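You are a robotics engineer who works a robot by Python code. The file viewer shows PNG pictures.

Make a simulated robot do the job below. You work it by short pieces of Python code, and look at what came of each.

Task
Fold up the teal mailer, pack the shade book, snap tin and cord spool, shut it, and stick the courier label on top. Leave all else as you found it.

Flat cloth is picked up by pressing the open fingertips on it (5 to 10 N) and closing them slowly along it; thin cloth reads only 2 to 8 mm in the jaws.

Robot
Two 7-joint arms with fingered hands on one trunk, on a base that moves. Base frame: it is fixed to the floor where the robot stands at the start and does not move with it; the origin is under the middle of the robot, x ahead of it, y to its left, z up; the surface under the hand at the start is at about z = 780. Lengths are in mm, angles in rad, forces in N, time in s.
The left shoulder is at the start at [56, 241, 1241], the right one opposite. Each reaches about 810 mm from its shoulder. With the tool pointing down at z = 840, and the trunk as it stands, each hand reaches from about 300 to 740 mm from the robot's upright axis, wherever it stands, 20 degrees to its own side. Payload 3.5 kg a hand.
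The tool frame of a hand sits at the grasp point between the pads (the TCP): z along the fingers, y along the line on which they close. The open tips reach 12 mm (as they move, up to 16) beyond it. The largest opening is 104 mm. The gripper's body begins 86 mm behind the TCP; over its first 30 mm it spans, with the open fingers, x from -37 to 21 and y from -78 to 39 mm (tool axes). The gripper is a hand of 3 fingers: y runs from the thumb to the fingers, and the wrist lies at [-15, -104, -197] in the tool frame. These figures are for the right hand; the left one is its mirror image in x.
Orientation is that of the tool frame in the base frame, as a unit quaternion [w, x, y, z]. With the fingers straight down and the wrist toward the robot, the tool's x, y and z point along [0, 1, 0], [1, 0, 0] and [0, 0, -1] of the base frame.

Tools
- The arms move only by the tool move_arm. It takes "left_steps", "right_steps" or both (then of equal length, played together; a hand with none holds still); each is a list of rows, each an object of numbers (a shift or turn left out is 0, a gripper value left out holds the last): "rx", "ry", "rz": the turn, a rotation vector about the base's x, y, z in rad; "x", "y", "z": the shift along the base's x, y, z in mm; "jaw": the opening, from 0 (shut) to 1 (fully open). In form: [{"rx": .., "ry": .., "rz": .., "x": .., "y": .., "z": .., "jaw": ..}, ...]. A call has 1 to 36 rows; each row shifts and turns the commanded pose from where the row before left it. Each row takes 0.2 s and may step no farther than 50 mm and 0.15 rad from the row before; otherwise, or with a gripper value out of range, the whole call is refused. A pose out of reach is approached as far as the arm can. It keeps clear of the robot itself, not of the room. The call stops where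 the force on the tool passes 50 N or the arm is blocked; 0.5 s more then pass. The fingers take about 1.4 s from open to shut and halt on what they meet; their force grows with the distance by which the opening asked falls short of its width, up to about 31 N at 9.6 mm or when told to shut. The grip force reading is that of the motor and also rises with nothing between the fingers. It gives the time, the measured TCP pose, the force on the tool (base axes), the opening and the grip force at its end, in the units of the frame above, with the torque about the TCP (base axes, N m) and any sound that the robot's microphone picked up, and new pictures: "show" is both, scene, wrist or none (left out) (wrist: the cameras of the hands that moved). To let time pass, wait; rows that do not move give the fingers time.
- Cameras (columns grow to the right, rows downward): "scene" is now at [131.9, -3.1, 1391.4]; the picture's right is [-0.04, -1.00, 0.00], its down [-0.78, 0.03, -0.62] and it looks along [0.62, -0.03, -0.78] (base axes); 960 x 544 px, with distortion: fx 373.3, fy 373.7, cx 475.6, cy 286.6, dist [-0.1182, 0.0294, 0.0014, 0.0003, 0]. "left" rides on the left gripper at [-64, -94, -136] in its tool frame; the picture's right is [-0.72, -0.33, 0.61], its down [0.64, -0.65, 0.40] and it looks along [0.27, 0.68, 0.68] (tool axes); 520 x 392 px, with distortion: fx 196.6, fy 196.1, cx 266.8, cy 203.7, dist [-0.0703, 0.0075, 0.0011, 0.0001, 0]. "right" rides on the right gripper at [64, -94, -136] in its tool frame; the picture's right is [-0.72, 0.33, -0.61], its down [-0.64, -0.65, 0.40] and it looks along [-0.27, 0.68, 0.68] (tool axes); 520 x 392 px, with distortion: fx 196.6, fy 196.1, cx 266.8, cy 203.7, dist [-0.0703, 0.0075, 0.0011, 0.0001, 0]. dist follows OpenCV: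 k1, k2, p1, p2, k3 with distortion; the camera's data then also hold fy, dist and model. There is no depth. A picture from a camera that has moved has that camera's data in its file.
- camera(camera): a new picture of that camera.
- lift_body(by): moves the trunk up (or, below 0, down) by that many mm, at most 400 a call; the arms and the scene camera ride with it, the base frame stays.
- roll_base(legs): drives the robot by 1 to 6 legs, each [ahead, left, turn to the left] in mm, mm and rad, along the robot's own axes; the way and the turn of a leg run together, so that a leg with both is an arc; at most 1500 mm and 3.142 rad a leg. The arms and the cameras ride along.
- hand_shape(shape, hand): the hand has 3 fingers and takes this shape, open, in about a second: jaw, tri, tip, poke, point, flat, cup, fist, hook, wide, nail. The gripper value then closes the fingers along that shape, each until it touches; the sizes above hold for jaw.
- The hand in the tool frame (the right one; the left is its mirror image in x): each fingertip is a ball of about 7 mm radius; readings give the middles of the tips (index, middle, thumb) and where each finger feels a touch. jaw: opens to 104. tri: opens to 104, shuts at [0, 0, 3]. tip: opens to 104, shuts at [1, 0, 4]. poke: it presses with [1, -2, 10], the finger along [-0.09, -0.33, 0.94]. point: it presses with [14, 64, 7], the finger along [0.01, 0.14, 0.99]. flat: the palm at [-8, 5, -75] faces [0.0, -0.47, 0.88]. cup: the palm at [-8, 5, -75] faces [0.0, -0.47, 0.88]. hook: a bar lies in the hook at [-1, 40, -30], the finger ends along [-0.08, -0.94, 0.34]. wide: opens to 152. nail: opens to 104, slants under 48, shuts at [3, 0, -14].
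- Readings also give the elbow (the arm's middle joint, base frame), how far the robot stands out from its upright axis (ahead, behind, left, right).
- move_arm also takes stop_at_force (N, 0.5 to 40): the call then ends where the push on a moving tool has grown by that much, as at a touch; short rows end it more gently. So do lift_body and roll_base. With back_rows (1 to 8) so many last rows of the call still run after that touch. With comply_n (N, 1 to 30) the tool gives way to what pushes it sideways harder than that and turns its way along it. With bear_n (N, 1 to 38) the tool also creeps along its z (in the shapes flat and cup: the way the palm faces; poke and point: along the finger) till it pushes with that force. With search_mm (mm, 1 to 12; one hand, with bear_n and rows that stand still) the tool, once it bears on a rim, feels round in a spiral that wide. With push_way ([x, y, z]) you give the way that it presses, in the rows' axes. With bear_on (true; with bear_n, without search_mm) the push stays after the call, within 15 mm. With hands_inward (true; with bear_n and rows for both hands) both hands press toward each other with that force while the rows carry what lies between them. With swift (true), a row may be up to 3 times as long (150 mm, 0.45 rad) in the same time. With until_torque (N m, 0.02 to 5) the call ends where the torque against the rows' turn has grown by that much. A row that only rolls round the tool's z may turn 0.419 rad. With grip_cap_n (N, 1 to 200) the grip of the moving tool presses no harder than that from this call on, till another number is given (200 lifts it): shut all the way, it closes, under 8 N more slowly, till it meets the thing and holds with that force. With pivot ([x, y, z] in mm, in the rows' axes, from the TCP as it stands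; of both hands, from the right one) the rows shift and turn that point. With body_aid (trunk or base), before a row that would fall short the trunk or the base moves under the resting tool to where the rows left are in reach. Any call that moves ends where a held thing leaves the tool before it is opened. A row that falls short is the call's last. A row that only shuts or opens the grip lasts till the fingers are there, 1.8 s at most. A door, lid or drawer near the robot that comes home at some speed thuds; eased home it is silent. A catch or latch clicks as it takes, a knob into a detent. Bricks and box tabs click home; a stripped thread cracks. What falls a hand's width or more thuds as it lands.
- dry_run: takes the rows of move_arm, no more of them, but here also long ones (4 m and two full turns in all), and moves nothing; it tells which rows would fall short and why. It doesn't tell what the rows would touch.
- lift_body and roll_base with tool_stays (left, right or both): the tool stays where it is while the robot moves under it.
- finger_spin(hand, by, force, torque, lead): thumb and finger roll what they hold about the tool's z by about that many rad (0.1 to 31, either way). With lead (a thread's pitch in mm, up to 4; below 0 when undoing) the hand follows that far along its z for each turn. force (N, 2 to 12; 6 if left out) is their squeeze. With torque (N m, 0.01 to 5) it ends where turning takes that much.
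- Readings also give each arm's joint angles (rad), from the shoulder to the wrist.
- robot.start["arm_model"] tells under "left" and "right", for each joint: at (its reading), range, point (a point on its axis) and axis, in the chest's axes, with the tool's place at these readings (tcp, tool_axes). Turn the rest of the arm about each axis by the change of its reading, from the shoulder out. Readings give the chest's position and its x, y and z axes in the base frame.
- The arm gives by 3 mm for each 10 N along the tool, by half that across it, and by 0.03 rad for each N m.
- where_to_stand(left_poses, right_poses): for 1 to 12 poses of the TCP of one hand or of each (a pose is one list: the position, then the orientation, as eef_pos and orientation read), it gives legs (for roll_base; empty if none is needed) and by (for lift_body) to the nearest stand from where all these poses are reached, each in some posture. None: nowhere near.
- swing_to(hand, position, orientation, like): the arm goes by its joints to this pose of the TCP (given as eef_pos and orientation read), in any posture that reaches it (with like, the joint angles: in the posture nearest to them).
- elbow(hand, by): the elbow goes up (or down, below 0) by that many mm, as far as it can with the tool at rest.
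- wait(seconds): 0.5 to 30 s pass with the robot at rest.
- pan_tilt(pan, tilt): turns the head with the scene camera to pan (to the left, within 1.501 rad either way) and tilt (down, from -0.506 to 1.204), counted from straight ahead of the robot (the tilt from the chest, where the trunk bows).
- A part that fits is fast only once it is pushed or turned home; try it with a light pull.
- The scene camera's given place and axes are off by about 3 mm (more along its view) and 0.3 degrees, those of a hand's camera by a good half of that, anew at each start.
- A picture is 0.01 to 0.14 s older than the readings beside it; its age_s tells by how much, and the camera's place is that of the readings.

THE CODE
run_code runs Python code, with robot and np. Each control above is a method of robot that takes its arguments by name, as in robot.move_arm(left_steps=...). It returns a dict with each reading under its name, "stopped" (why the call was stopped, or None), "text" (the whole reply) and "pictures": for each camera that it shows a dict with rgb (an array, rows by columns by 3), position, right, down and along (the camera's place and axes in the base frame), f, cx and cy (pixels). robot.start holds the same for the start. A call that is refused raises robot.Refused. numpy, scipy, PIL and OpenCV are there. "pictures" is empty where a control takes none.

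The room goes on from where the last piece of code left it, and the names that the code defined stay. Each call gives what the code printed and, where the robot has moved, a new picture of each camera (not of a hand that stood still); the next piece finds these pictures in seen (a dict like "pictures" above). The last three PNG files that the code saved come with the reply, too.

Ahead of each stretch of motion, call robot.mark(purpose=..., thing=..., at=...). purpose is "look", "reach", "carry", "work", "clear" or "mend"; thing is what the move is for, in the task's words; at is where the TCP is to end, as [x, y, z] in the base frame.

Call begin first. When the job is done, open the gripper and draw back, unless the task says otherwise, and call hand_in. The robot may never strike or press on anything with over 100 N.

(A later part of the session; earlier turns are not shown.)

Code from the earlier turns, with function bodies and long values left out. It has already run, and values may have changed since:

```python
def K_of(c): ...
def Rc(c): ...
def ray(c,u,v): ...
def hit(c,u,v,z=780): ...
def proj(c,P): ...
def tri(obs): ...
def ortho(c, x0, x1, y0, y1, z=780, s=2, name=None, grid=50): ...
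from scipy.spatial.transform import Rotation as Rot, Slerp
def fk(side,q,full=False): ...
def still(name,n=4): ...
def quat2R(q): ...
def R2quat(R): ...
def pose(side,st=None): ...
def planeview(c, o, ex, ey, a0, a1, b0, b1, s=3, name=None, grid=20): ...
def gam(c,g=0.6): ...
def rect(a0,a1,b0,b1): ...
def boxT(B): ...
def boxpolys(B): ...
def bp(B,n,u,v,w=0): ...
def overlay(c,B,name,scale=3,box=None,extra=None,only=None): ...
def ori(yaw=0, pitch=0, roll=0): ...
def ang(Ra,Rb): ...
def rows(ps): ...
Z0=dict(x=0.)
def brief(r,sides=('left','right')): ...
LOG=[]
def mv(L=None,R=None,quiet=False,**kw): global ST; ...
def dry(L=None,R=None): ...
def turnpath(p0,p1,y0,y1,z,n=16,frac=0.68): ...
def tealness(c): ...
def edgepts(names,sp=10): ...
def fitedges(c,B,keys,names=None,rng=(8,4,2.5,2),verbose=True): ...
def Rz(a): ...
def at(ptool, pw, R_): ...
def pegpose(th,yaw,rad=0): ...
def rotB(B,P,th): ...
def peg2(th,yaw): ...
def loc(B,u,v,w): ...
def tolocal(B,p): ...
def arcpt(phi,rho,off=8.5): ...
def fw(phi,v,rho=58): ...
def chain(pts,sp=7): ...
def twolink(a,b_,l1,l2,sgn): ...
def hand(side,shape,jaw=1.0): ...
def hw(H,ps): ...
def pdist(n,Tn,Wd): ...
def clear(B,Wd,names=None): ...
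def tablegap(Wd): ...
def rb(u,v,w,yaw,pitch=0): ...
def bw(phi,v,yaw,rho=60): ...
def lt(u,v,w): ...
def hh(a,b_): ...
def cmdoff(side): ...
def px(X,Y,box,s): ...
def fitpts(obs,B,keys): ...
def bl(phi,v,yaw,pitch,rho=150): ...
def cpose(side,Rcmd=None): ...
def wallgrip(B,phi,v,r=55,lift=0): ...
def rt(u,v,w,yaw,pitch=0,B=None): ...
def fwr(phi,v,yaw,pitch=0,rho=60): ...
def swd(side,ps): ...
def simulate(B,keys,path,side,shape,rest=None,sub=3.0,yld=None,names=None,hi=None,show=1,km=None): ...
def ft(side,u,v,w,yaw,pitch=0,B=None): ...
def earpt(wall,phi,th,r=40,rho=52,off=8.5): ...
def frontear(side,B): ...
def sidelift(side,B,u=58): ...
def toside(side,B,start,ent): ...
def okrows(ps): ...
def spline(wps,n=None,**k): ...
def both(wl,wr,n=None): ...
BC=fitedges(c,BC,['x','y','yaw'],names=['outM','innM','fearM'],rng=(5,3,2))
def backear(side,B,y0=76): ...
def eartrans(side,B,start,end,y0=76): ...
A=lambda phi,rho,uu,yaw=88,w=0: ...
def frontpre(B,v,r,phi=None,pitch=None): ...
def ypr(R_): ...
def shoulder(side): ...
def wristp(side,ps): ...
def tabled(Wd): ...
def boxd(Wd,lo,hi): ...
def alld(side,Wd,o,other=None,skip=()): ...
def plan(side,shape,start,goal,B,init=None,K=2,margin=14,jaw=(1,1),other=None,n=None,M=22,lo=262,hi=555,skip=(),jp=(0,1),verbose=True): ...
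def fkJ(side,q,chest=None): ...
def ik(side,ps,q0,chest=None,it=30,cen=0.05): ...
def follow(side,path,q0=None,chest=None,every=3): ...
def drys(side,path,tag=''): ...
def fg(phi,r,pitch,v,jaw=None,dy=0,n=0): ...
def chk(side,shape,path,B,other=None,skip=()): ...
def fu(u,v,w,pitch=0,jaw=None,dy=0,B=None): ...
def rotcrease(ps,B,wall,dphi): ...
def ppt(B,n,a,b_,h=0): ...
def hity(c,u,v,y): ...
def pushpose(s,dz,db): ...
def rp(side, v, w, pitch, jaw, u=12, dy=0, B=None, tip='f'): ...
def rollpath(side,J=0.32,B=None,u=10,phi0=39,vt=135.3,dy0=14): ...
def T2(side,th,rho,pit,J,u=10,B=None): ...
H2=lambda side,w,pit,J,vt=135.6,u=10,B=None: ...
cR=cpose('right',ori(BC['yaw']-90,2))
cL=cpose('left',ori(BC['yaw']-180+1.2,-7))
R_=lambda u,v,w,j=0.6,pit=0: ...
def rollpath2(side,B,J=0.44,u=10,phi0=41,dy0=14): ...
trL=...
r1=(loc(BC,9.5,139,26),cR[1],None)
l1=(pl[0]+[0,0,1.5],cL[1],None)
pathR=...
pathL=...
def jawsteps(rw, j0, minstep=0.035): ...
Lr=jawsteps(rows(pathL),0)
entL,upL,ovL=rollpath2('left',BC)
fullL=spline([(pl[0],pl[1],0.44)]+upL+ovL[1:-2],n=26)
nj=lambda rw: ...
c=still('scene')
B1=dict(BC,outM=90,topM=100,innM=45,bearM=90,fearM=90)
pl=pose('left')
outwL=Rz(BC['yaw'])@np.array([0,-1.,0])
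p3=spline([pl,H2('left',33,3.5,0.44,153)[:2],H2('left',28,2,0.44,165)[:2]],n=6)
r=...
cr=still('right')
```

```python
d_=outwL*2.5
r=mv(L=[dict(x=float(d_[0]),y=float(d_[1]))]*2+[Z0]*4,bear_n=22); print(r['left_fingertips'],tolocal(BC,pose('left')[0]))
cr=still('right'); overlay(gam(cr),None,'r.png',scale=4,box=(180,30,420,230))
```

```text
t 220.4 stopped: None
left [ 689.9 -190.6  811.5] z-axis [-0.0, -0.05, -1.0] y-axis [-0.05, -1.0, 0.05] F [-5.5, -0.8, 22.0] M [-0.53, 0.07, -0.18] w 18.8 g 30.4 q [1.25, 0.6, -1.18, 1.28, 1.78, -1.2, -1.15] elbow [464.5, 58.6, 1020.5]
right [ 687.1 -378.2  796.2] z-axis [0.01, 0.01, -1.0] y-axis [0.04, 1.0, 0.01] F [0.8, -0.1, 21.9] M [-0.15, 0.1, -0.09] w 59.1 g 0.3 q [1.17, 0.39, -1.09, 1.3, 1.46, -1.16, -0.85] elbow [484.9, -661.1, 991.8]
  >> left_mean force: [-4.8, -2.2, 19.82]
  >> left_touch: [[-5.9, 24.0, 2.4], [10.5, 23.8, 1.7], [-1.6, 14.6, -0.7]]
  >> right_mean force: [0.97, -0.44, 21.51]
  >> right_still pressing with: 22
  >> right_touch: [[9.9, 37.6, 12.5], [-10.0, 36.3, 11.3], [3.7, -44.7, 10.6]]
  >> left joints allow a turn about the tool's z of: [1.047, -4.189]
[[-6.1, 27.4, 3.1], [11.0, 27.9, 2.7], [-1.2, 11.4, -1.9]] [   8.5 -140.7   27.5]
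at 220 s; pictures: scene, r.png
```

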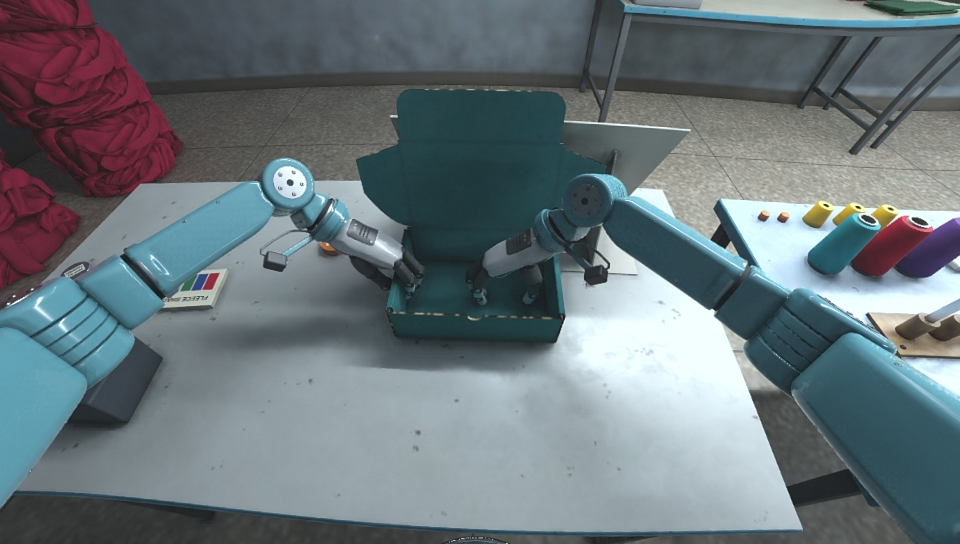

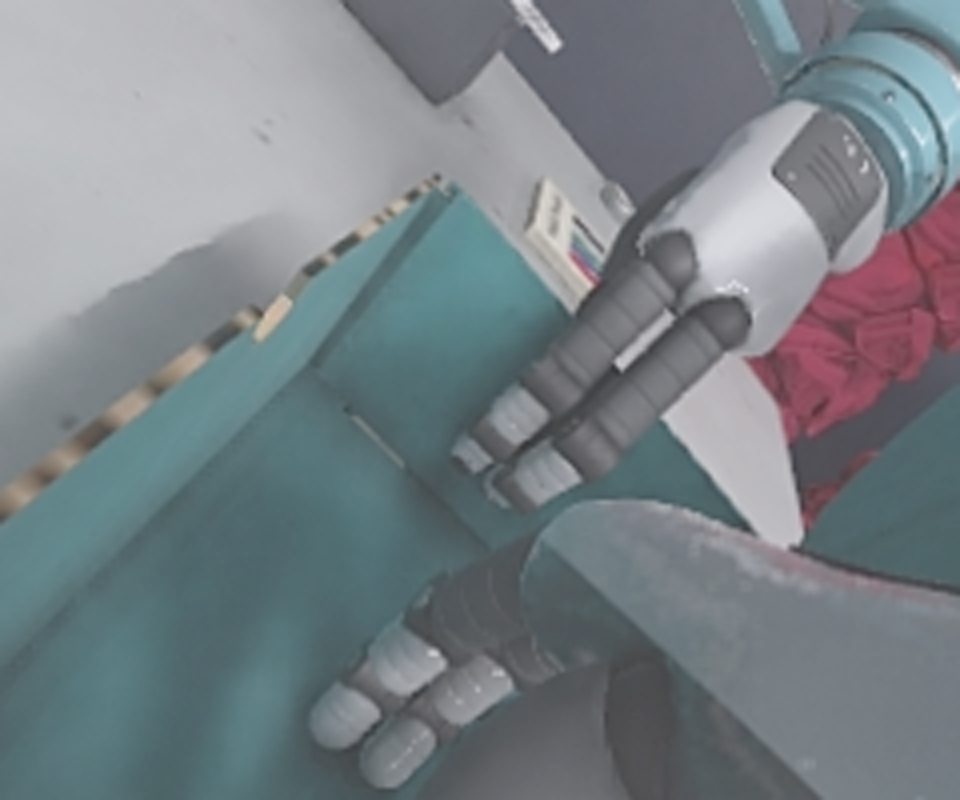

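```python
d_=outwL*2.4+np.array([-0.8,0,0])
r=mv(L=[dict(x=float(d_[0]),y=float(d_[1]))]*3+[Z0]*2,bear_n=22); print(r['left_fingertips'],tolocal(BC,pose('left')[0]))
cr=still('right'); overlay(gam(cr),None,'r.png',scale=4,box=(180,30,420,230))
```

```text
t 221.6 stopped: None
left [ 687.8 -186.7  810.3] z-axis [0.0, -0.06, -1.0] y-axis [-0.04, -1.0, 0.06] F [-0.5, -10.5, 21.1] M [-0.58, 0.04, 0.0] w 20.5 g 30.9 q [1.24, 0.61, -1.17, 1.29, 1.79, -1.19, -1.16] elbow [467.1, 61.5, 1021.7]
right [ 688.1 -378.7  795.9] z-axis [0.01, 0.01, -1.0] y-axis [0.04, 1.0, 0.01] F [0.5, 0.2, 22.9] M [-0.2, 0.08, -0.05] w 58.9 g 0.6 q [1.17, 0.38, -1.1, 1.3, 1.46, -1.16, -0.85] elbow [484.9, -661.1, 991.8]
  >> left_mean force: [0.07, -10.72, 19.82]
  >> left_touch: [[-5.6, 25.6, 2.9], [11.2, 25.6, 1.4], [-0.2, 17.0, -2.0]]
  >> right_mean force: [0.47, 0.71, 22.36]
  >> right_still pressing with: 22
  >> right_touch: [[9.9, 38.8, 12.0], [-10.6, 36.3, 11.4], [4.4, -43.9, 10.6]]
  >> left joints allow a turn about the tool's z of: [1.047, -4.014]
[[-4.5, 29.6, 3.0], [10.4, 30.2, 3.0], [-0.8, 11.8, -1.8]] [  10.8 -144.5   26.3]
at 222 s; pictures: scene, r.png
```

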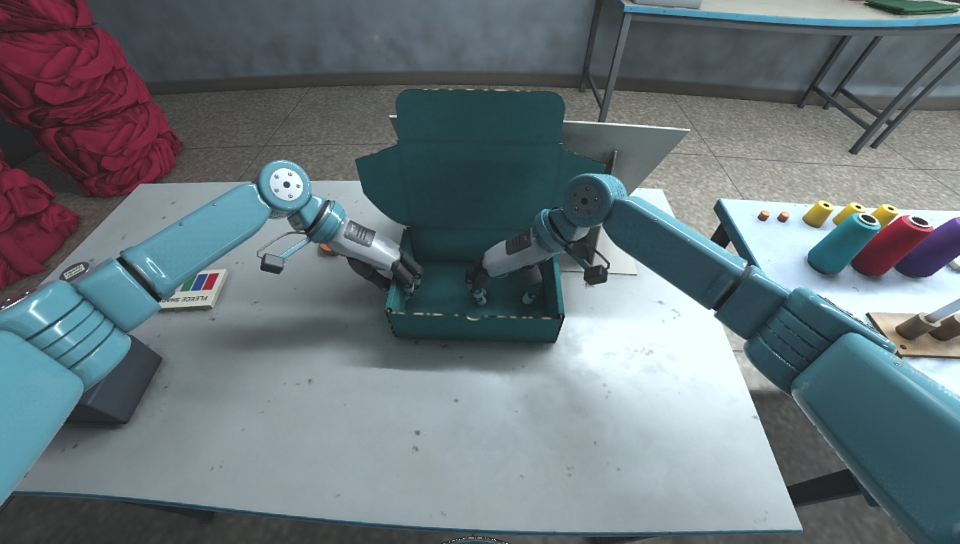

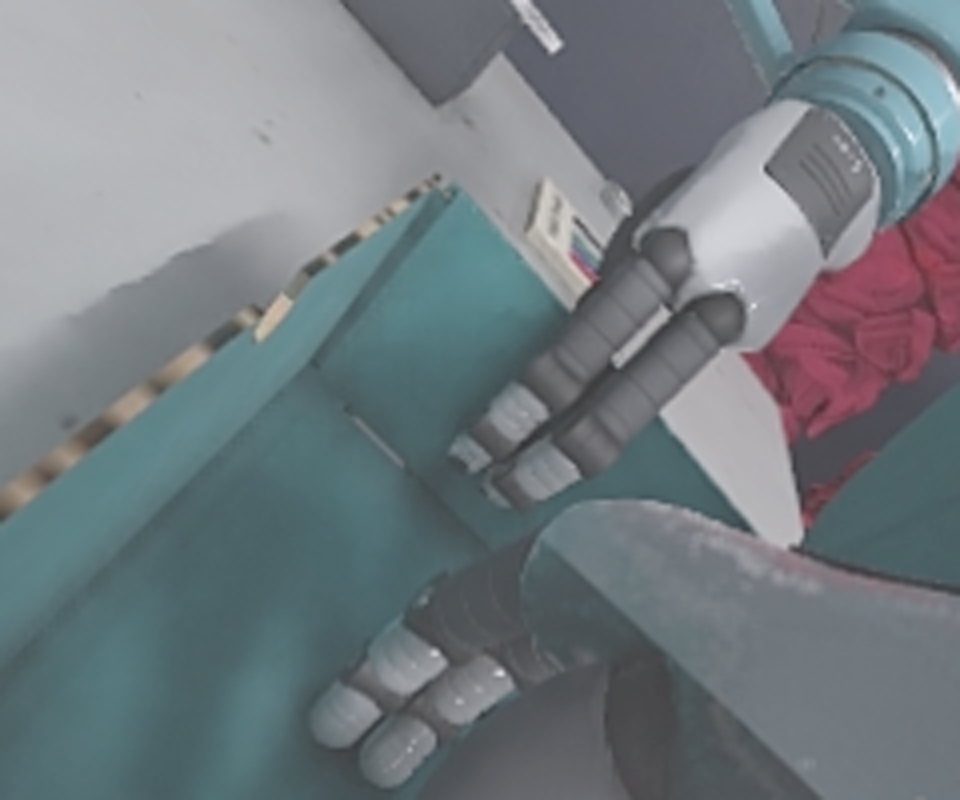

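```python
r=mv(L=[Z0]*6,bear_n=34); print(r['left_fingertips'],tolocal(BC,pose('left')[0]))
cr=still('right'); overlay(gam(cr),None,'r.png',scale=4,box=(180,30,420,230))
```

```text
t 223.0 stopped: None
left [ 689.  -188.5  809. ] z-axis [0.0, -0.07, -1.0] y-axis [-0.04, -1.0, 0.07] F [-2.6, -6.3, 34.1] M [-0.84, 0.07, -0.15] w 21.1 g 31.1 q [1.24, 0.61, -1.16, 1.27, 1.8, -1.19, -1.18] elbow [464.2, 63.2, 1019.2]
right [ 687.9 -378.7  795.9] z-axis [0.01, 0.01, -1.0] y-axis [0.05, 1.0, 0.01] F [1.8, -0.2, 21.1] M [-0.12, 0.07, -0.07] w 58.9 g 0.5 q [1.17, 0.39, -1.1, 1.3, 1.46, -1.16, -0.85] elbow [484.9, -661.1, 991.8]
  >> left_mean force: [-2.43, -7.3, 31.19]
  >> left_touch: [[-5.1, 25.6, 2.8], [10.7, 25.9, 2.2], [-0.6, 16.7, -2.5]]
  >> right_mean force: [1.57, -0.45, 21.07]
  >> right_still pressing with: 22
  >> right_touch: [[10.2, 38.6, 11.6], [-9.8, 36.2, 11.4], [4.4, -43.0, 10.7]]
  >> left joints allow a turn about the tool's z of: [1.047, -4.189]
  >> heard: click, click
[[-4.5, 29.6, 3.0], [10.4, 30.2, 3.0], [-0.8, 14.1, -3.2]] [   9.5 -142.7   25. ]
at 223 s; pictures: scene, r.png
```

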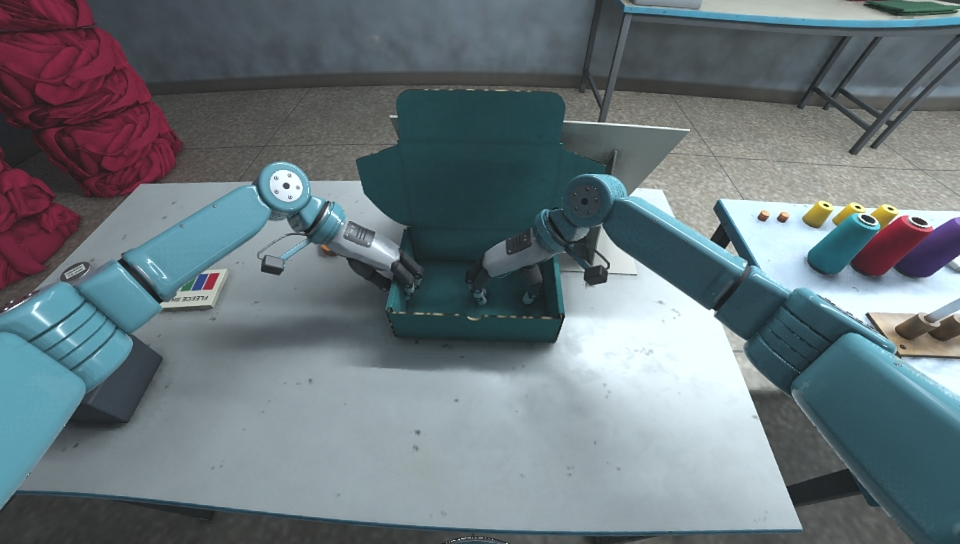

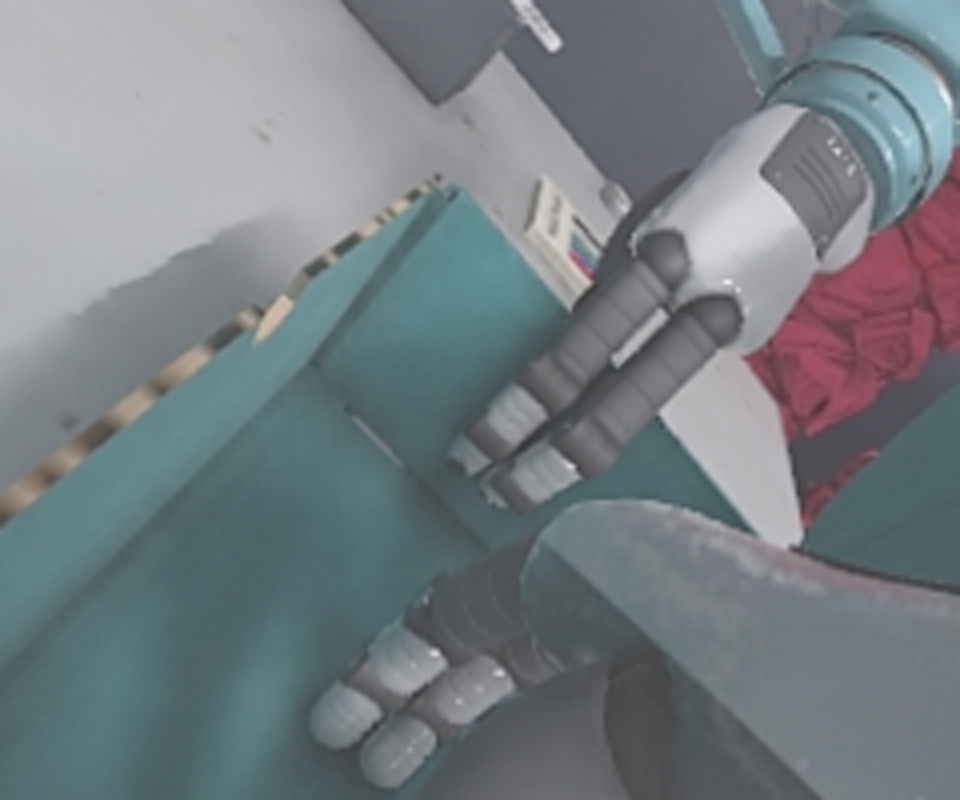

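```python
BC.update(outM=90,topM=90,innM=90,bearM=90,fearM=90,back=87,front=88.5,lid=0.5)
c=still('scene'); B1=fitedges(c,dict(BC,tilt=[0,0.8,0]),['x','y','yaw','back','lid'],names=['lid','tuck','dustP','dustM','front','base'])
BP=dict(BC,x=578,y=-186,z=782.6)   # planned packing place
def lidpt(B,n,a,d,off=0):
    # point on a lid panel: a from the lid crease, d outward from the flap crease; off = toward the outer face
    if n=='tuck': return ppt(B,'tuck',-319-a,d,-off)
    if n=='lid': return ppt(B,'lid',-159.6-a,d,-off)
    return ppt(B,n,-159.6-a,(114+d)*(1 if n=='dustP' else -1),-off)
def flappose(side,B,dl,a,d,yaw,pitch,roll=0,off=8.5,lid=None):
    sg=1 if side=='right' else -1; n='dustP' if sg>0 else 'dustM'; Bq=dict(B); Bq[n]=dl
    if lid is not None: Bq['lid']=lid
    R_=Rot.from_rotvec(Rz(B['yaw'])@np.array([0,-1.,0])*np.radians(roll)).as_matrix()@ori(B['yaw']-180+sg*yaw,pitch)
    p,_=at((6*sg,7,4),lidpt(Bq,n,a,d,off),R_); return (p,R_,0.0)
def contacts(side,B,ps,names,thr=1.0):
    W=hw(hand(side,'jaw',ps[2] if len(ps)>2 and ps[2] is not None else 0),ps); o=boxT(B); out=[]
    for n in names:
        d=pdist(n,o[n],W); i=d.argmin(); q=o[n][0].T@(W[i,:3]-o[n][1]); out.append(f"{n}:{d[i]:.1f}#{i}(a{-q[0]-159.6:.0f},d{abs(q[1])-114:.0f})")
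    return ' '.join(out)
for yaw,pit,roll in ((102,45,0),(102,50,12),(100,55,15),(105,62,10)):
    p=flappose('right',BP,0,46,45,yaw,pit,roll); print(yaw,pit,roll,contacts('right',BP,p,['dustP','lid','outP']),np.round(tolocal(BP,wristp('right',p))),round(tabled(hw(hand('right','jaw',0),p)).min()))
for dl,yaw,pit,roll in ((25,96,52,10),(50,88,50,5),(75,78,48,0),(105,66,48,0)):
    p=flappose('right',BP,dl,48+dl*0.1,46,yaw,pit,roll); print(dl,contacts('right',dict(BP,dustP=dl),p,['dustP','lid','outP','topP']),np.round(tolocal(BP,wristp('right',p))))
```

```text
fit {'x': 690.1, 'y': -330.2, 'yaw': 177.7, 'back': 81.5, 'lid': 7.4} n 38 of 98 med 0.26
102 45 0 dustP:-6.0#18(a83,d46) lid:32.2#5(a83,d36) outP:50.0#13(a-63,d135) [-163.  371.  187.] 108
102 50 12 dustP:0.1#13(a46,d45) lid:37.7#13(a46,d45) outP:48.8#25(a-57,d123) [-172.  375.  152.] 99
100 55 15 dustP:0.1#13(a46,d45) lid:37.7#13(a46,d45) outP:47.3#25(a-59,d122) [-161.  381.  131.] 78
105 62 10 dustP:0.1#13(a46,d45) lid:37.7#13(a46,d45) outP:45.9#25(a-57,d122) [-174.  376.  105.] 52
25 dustP:0.2#13(a51,d46) lid:33.1#5(a85,d43) outP:49.2#25(a-78,d129) topP:49.3#25(a-78,d47) [-127.  383.  156.]
50 dustP:-0.1#18(a90,d49) lid:25.0#5(a89,d35) outP:46.8#25(a-96,d133) topP:46.8#25(a-96,d55) [-76. 376. 174.]
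75 dustP:-1.7#18(a92,d50) lid:21.5#5(a93,d21) outP:42.5#25(a-110,d137) topP:42.5#25(a-110,d69) [-20. 358. 187.]
105 dustP:-2.5#5(a96,d29) lid:19.0#5(a96,d1) outP:41.7#25(a-116,d140) topP:41.6#25(a-116,d93) [ 30. 324. 190.]
at 223 s; pictures: none, as the robot has not moved
```

```python
BC.update(x=691.5,y=-331,yaw=177.7)
cL=cpose('left',ori(BC['yaw']-180-90,2)); cR=cpose('right',ori(BC['yaw']-90,0)); pl,pr=pose('left'),pose('right')
print(tolocal(BC,cL[0]),tolocal(BC,pl[0]),tolocal(BC,cR[0]))
l1=loc(BC,9.5,-139.5,31.5); back_=np.array([-143.,0,0])
e=np.linspace(0,1,13); e=0.5*e+0.5*(0.5-0.5*np.cos(np.pi*e))
PL=[cL,(cL[0]*0.4+l1*0.6,cL[1]),(l1,cL[1]),(l1+[0,0,1],cL[1]),(l1+[-3,0,1.5],cL[1])]+[(l1+[-3,0,1.5]+(back_+[3,0,0])*t+[0,0,-1.5*t],cL[1]) for t in e[1:]]
sh=[p[0]-l1 for p in PL]; sh=[np.array([s[0],0,0]) if i>3 else np.zeros(3) for i,s in enumerate(sh)]
Bn=dict(BC,x=BC['x']-143,z=782.6)
stage=(loc(BC,-35,232,135),ori(88,42))
wR=spline([(pr[0]+[0,0,3],cR[1],0.58),(loc(BC,6,48,62),cR[1],0.45),(loc(BC,8,85,118),ori(88,8),0.25),(loc(BC,-4,170,138),ori(88,26),0.05),stage+(0.0,)],n=15)
PR=[(cR[0],cR[1],0.58)]+wR; print(len(PL),len(PR))
PR=[(p[0]+sh[min(i,len(sh)-1)],p[1],p[2]) for i,p in enumerate(PR)]
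for i,p in enumerate(PR):
    Bq=dict(BC,x=BC['x']+sh[min(i,len(sh)-1)][0]); d=alld('right',hw(hand('right','jaw',p[2]),p),boxT(Bq)); print(round(d.min()),end=' ')
print(okrows(PL),okrows(PR)); Rr=jawsteps(rows(PR),0.58,0.1); print([round(q.get('jaw',-1),2) for q in Rr])
dry(L=rows(PL),R=Rr)
```

```text
[   9.3 -151.1    3.1] [   8.2 -142.3   25. ] [ 2.2 48.4 -1.8]
17 17
-8 3 11 18 29 27 27 29 34 41 51 59 58 53 47 44 44 True True
[-1, -1, -1, 0.42, -1, 0.29, -1, 0.19, -1, -1, 0.0, -1, -1, -1, -1, -1]
DRY: every row is in reach
left fingertips at the last pose, as now bent (base frame): [[538.0, -221.0, 814.0], [554.0, -222.0, 813.0], [543.0, -204.0, 819.0]]
right fingertips at the last pose, as now bent (base frame): [[569.0, -535.0, 940.0], [586.0, -535.0, 941.0], [573.0, -592.0, 891.0]]
at 223 s; pictures: scene
```

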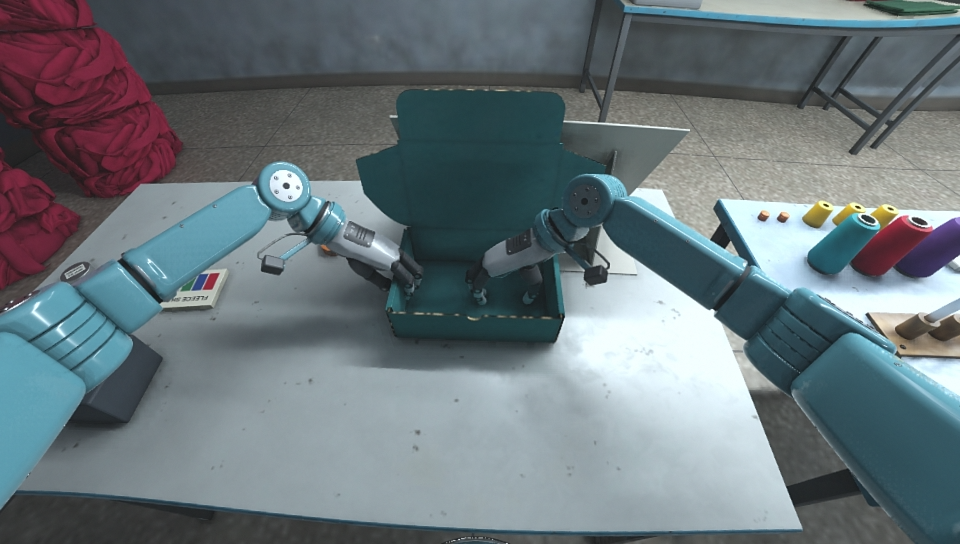

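```python
robot.mark(purpose='carry',thing='teal mailer',at=[float(x) for x in PL[-1][0]])
r=mv(L=rows(PL),R=Rr)
pL0=pose('left')
if not r['stopped'] and abs(r['left_ft_force'][2])<8:
    robot.mark(purpose='carry',thing='teal mailer',at=[float(pL0[0][0]),float(pL0[0][1]+145),float(pL0[0][2])])
    ST=robot.roll_base(legs=[[0,145,0]]); LOG.append(ST['text']); brief(ST); print(ST['robot x, y, heading'])
d=pose('left')[0]-l1
c=still('scene'); B1=fitedges(c,dict(BC,x=BC['x']+d[0],y=BC['y']+d[1],z=782.6),['x','y','yaw','back','lid'],names=['lid','tuck','dustP','dustM','front','base'],rng=(14,8,4,2.5))
overlay(gam(c),B1,'s.png',scale=2,box=(200,0,800,500))
```

```text
t 227.4 stopped: None
left [ 545.1 -191.2  815.5] z-axis [-0.01, -0.03, -1.0] y-axis [-0.04, -1.0, 0.03] F [-0.7, -0.1, -0.5] M [-0.06, 0.03, 0.06] w 17.4 g 31.7 q [1.1, 0.95, -1.22, 2.02, 1.59, -1.02, -0.73] elbow [393.1, 141.8, 1026.0]
right [ 573.5 -564.1  919.6] z-axis [0.03, 0.67, -0.75] y-axis [0.03, 0.75, 0.67] F [0.5, -0.3, -1.1] M [0.0, 0.02, 0.03] w 0.0 g 31.5 q [0.51, 1.09, -0.41, 1.7, 2.47, -1.24, -1.48] elbow [305.2, -833.8, 1009.3]
  >> left_touch: [[-6.6, 24.7, 4.0], [9.9, 22.8, 3.2], [-0.1, 15.2, -0.6]]
  >> left joints allow a turn about the tool's z of: [2.967, -1.92]
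  >> right joints allow a turn about the tool's z of: [2.094, -2.094]
t 229.6 stopped: None
left [544.8 -44.9 816.4] z-axis [-0.01, -0.03, -1.0] y-axis [-0.04, -1.0, 0.03] F [-0.8, 0.8, -0.5] M [-0.11, -0.02, 0.0] w 18.0 g 30.9 q [1.1, 0.95, -1.22, 2.02, 1.59, -1.02, -0.73] elbow [395.3, 288.6, 1025.0]
right [ 572.9 -417.9  919.5] z-axis [0.03, 0.67, -0.74] y-axis [0.03, 0.74, 0.67] F [-0.3, 0.5, -0.5] M [0.01, 0.03, 0.05] w 0.0 g 31.4 q [0.51, 1.09, -0.41, 1.7, 2.47, -1.24, -1.48] elbow [306.2, -686.7, 1004.7]
  >> left_touch: [[-6.4, 23.4, 4.0], [10.0, 24.1, 2.6], [-0.8, 14.2, -0.9]]
[144.7, -179.6, 0.005]
fit {'x': 548.2, 'y': -187.8, 'yaw': 178.4, 'back': 83.6, 'lid': 3.7} n 37 of 98 med 0.32
at 231 s; pictures: scene, right, left, s.png
```

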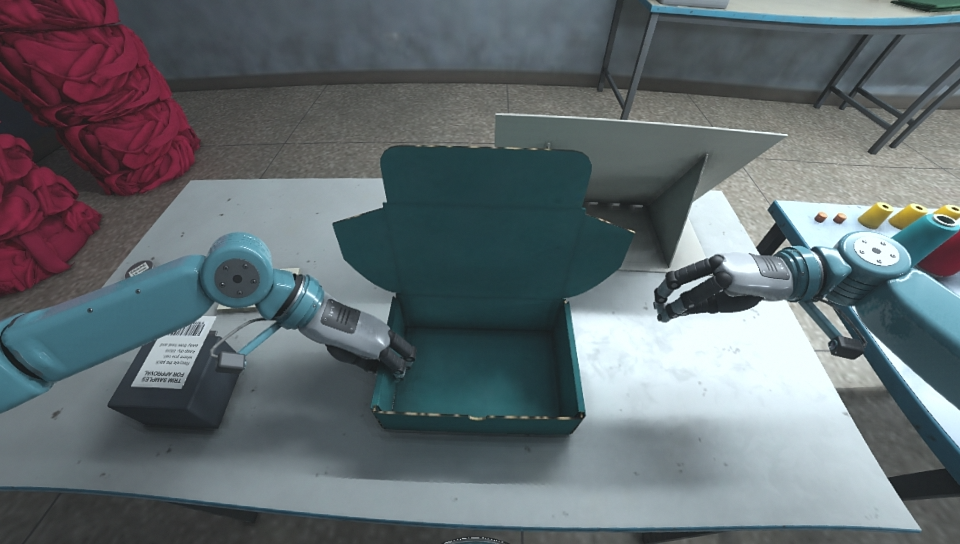

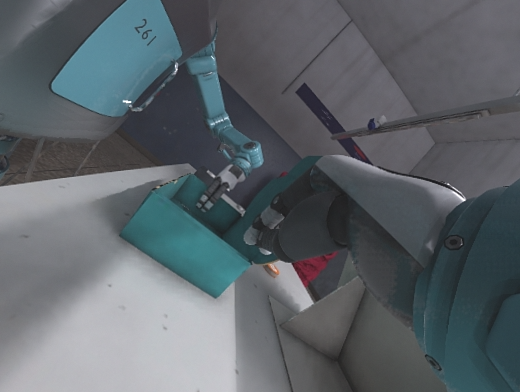

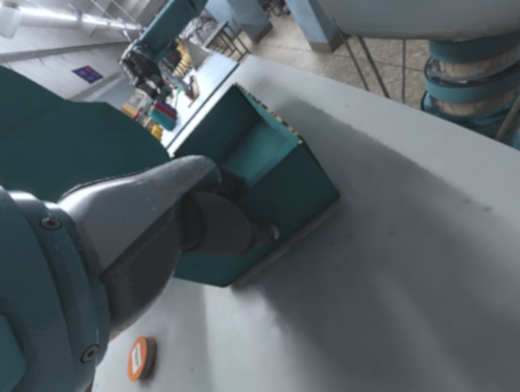

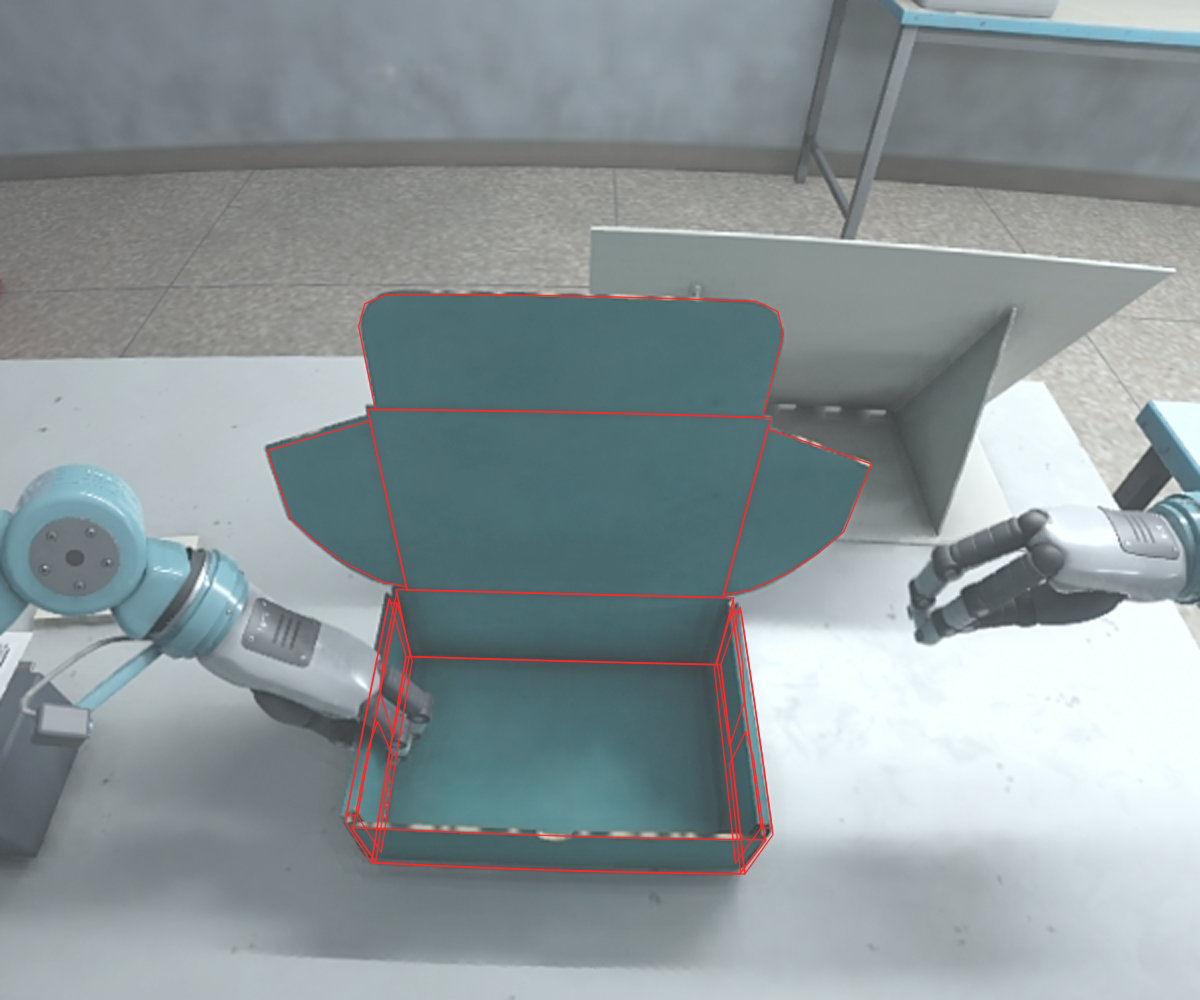

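```python
robot.mark(purpose='work',thing='teal mailer',at=[float(x) for x in pose('left')[0]-[0,0,4]])
r=mv(L=[Z0]*4,bear_n=24,bear_on=True)
c=still('scene'); cr=still('right')
B1=fitedges(c,dict(B1),['x','y','yaw','back','lid'],names=['lid','tuck','dustP','dustM','front','base','outP'],rng=(6,4,2.5))
B2=fitedges(cr,dict(B1),['x','y','back'],names=['lid','tuck','dustP','front','base','outP'],rng=(6,4,2.5))
overlay(gam(cr),B1,'r.png',scale=3,box=(80,100,420,392))
BC=dict(B1); BC.pop('tilt',None)
def flapcrease(side,B):
    F=lambda dl,a,d,yaw,pit,roll,off=8.5: flappose(side,B,dl,a,d,yaw,pit,roll,off)
    app=[F(0,52,92,96,46,6,off=12),F(0,48,62,100,49,11,off=18),F(0,46,46,101,50,12,off=12)]
    arc=[app[-1],F(8,46,45,100,51,12),F(26,48,45,96,52,10),F(50,51,45,90,53,6),F(76,54,45,83,55,2),F(106,57,45,76,56,0)]
    return app,arc
app,arc=flapcrease('right',BC)
pr=pose('right'); pA=spline([(pr[0],pr[1],0.0)]+app,n=8); pB=spline(arc,n=12)
chk('right','jaw',pA,BC); drys('right',pA+pB[1:])
Bs,_=simulate(BC,['dustP'],pB,'right','jaw',show=2)
print([round(boxd(hw(hand('right','jaw',0),p),(795,-560,781),(950,-540,980)).min()) for p in pA])
```

```text
t 232.3 stopped: None
left [544.4 -45.5 809.5] z-axis [-0.0, -0.05, -1.0] y-axis [-0.04, -1.0, 0.05] F [-2.4, 5.0, 22.5] M [-0.48, 0.08, -0.12] w 18.0 g 31.0 q [1.08, 0.95, -1.22, 2.0, 1.6, -1.0, -0.76] elbow [392.3, 284.7, 1022.7]
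right [ 571.7 -417.   917.2] z-axis [0.02, 0.67, -0.74] y-axis [0.03, 0.74, 0.67] F [-0.3, 1.1, -0.7] M [-0.01, -0.02, 0.01] w 0.0 g 31.4 q [0.51, 1.09, -0.41, 1.7, 2.47, -1.24, -1.48] elbow [306.2, -686.7, 1004.7]
  >> left_mean force: [-1.65, 4.58, 14.79]
  >> left_still pressing with: 24
  >> left_touch: [[-5.5, 24.4, 2.9], [10.7, 24.2, 2.8], [-1.2, 15.8, -0.3]]
  >> right_mean force: [-0.02, 0.19, -0.31]
  >> left joints allow a turn about the tool's z of: [2.967, -1.92]
fit {'x': 547.6, 'y': -186.3, 'yaw': 178.6, 'back': 83.9, 'lid': 4.0} n 37 of 98 med 0.14
fit {'x': 547.0, 'y': -185.9, 'back': 83.7} n 22 of 79 med 0.25
dustP:50/429 dustP:37/445 dustP:20/476 dustP:18/502 dustP:18/521 dustP:16/534 dustP:11/543 dustP:8/547 dustP:4/544
 every row is in reach
2 {'dustP': 17} [('dustP', 13)] table 98 swd 518
4 {'dustP': 35} [('dustP', 13)] table 103 swd 487
6 {'dustP': 52} [('dustP', 13)] table 106 swd 459
8 {'dustP': 69} [('dustP', 13)] table 104 swd 433
10 {'dustP': 87} [('dustP', 13)] table 103 swd 409
12 {'dustP': 106} [('dustP', 5)] table 103 swd 391
[172, 154, 120, 93, 71, 55, 37, 26, 27]
at 232 s; pictures: scene, left, r.png
```

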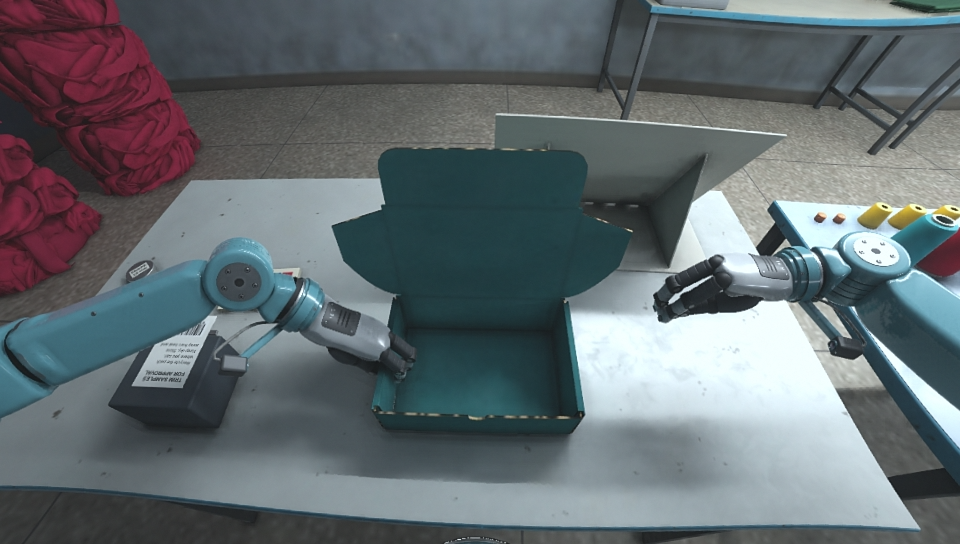

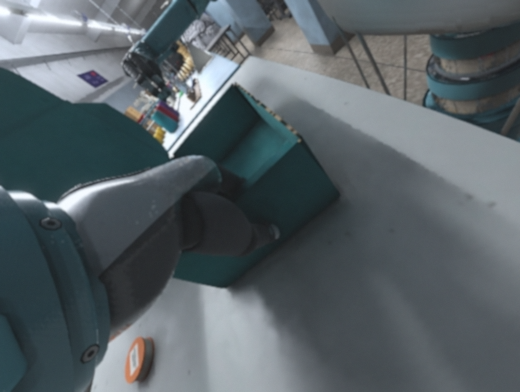

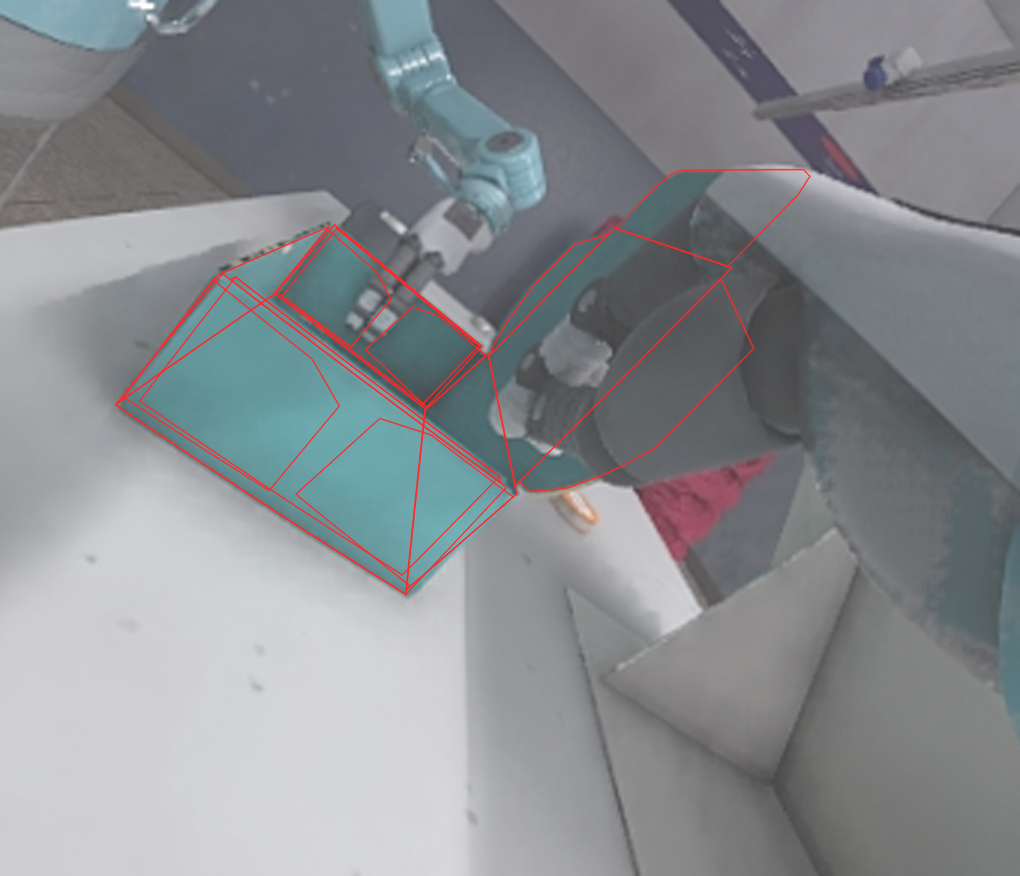

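```python
robot.mark(purpose='work',thing='teal mailer right dust flap',at=[float(x) for x in pB[-1][0]])
r=mv(R=nj(rows(pA+pB[1:5])))
c=still('scene'); B1=fitedges(c,dict(BC,dustP=28),['lid','dustP'],names=['lid','tuck','dustP','dustM'],rng=(14,8,4,2.5))
overlay(gam(c),B1,'s.png',scale=2,box=(200,50,800,500))
```

```text
t 235.4 stopped: None
left [544.2 -46.6 810.4] z-axis [-0.0, -0.05, -1.0] y-axis [-0.04, -1.0, 0.05] F [-3.0, 2.1, 22.8] M [-0.53, 0.03, -0.13] w 18.1 g 31.4 q [1.08, 0.94, -1.22, 2.0, 1.6, -0.99, -0.76] elbow [392.9, 285.0, 1019.9]
right [ 621.9 -351.9  907.7] z-axis [-0.11, 0.79, -0.6] y-axis [0.1, 0.61, 0.79] F [2.0, -1.2, -0.1] M [-0.01, 0.01, -0.01] w 0.0 g 30.7 q [0.73, 0.75, -0.54, 1.38, 2.43, -1.36, -1.4] elbow [373.6, -616.3, 953.8]
  >> left_still pressing with: 24
  >> left_touch: [[-6.1, 23.6, 3.1], [12.4, 24.7, 3.1], [-1.3, 15.4, -1.1]]
  >> right joints allow a turn about the tool's z of: [1.222, -1.745]
fit {'lid': 4.5, 'dustP': 41.1} n 10 of 74 med 0.31
at 235 s; pictures: scene, right, s.png
```

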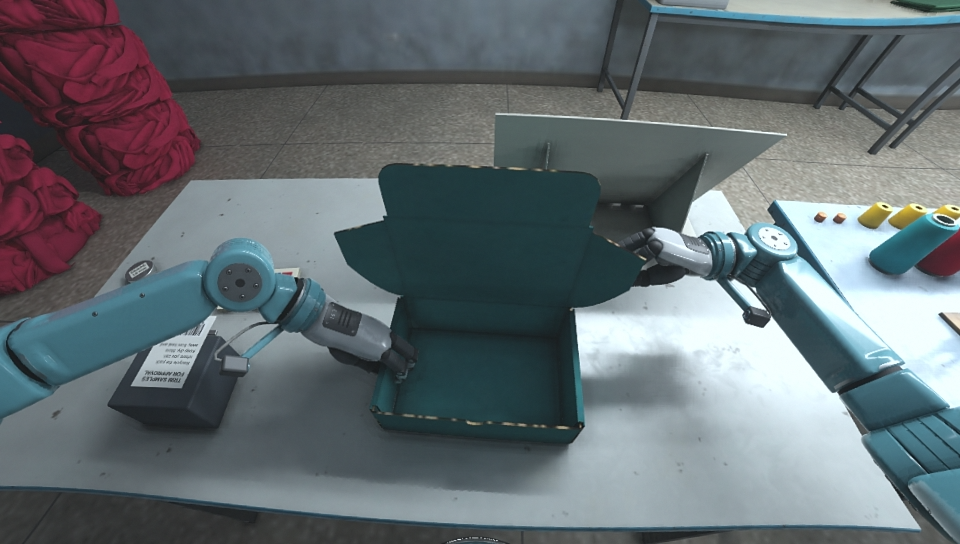

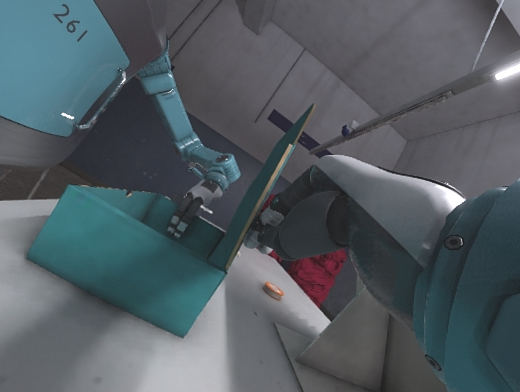

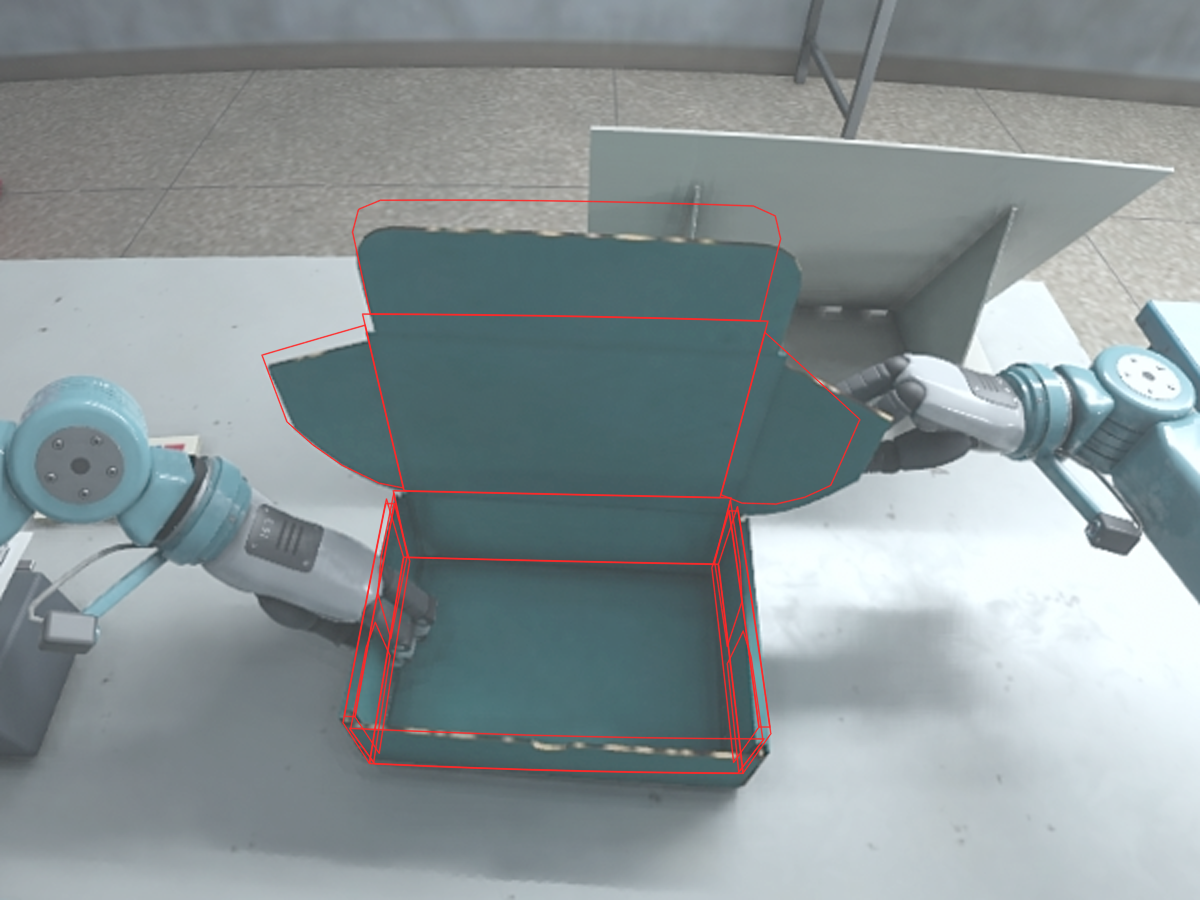

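```python
cr=still('right'); cl=still('left')
B1=fitedges(c,dict(BC,x=542,y=-187.5,yaw=175.6,lid=7,dustP=6),['x','y','yaw','back','lid','dustP'],names=['lid','tuck','dustP','dustM','front','base','outP'],rng=(12,8,4,2.5,2))
overlay(gam(c),B1,'s.png',scale=2,box=(200,50,800,500)); overlay(gam(cr),B1,'r.png',scale=3,box=(0,80,360,392))
print(contacts('right',B1,pose('right')+(0.0,),['dustP','lid']))
```

```text
fit {'x': 541.1, 'y': -188.4, 'yaw': 175.6, 'back': 85.3, 'lid': 8.8, 'dustP': 11.2} n 33 of 98 med 0.26
dustP:0.8#13(a52,d35) lid:28.0#13(a52,d36)
at 235 s; pictures: s.png, r.png
```

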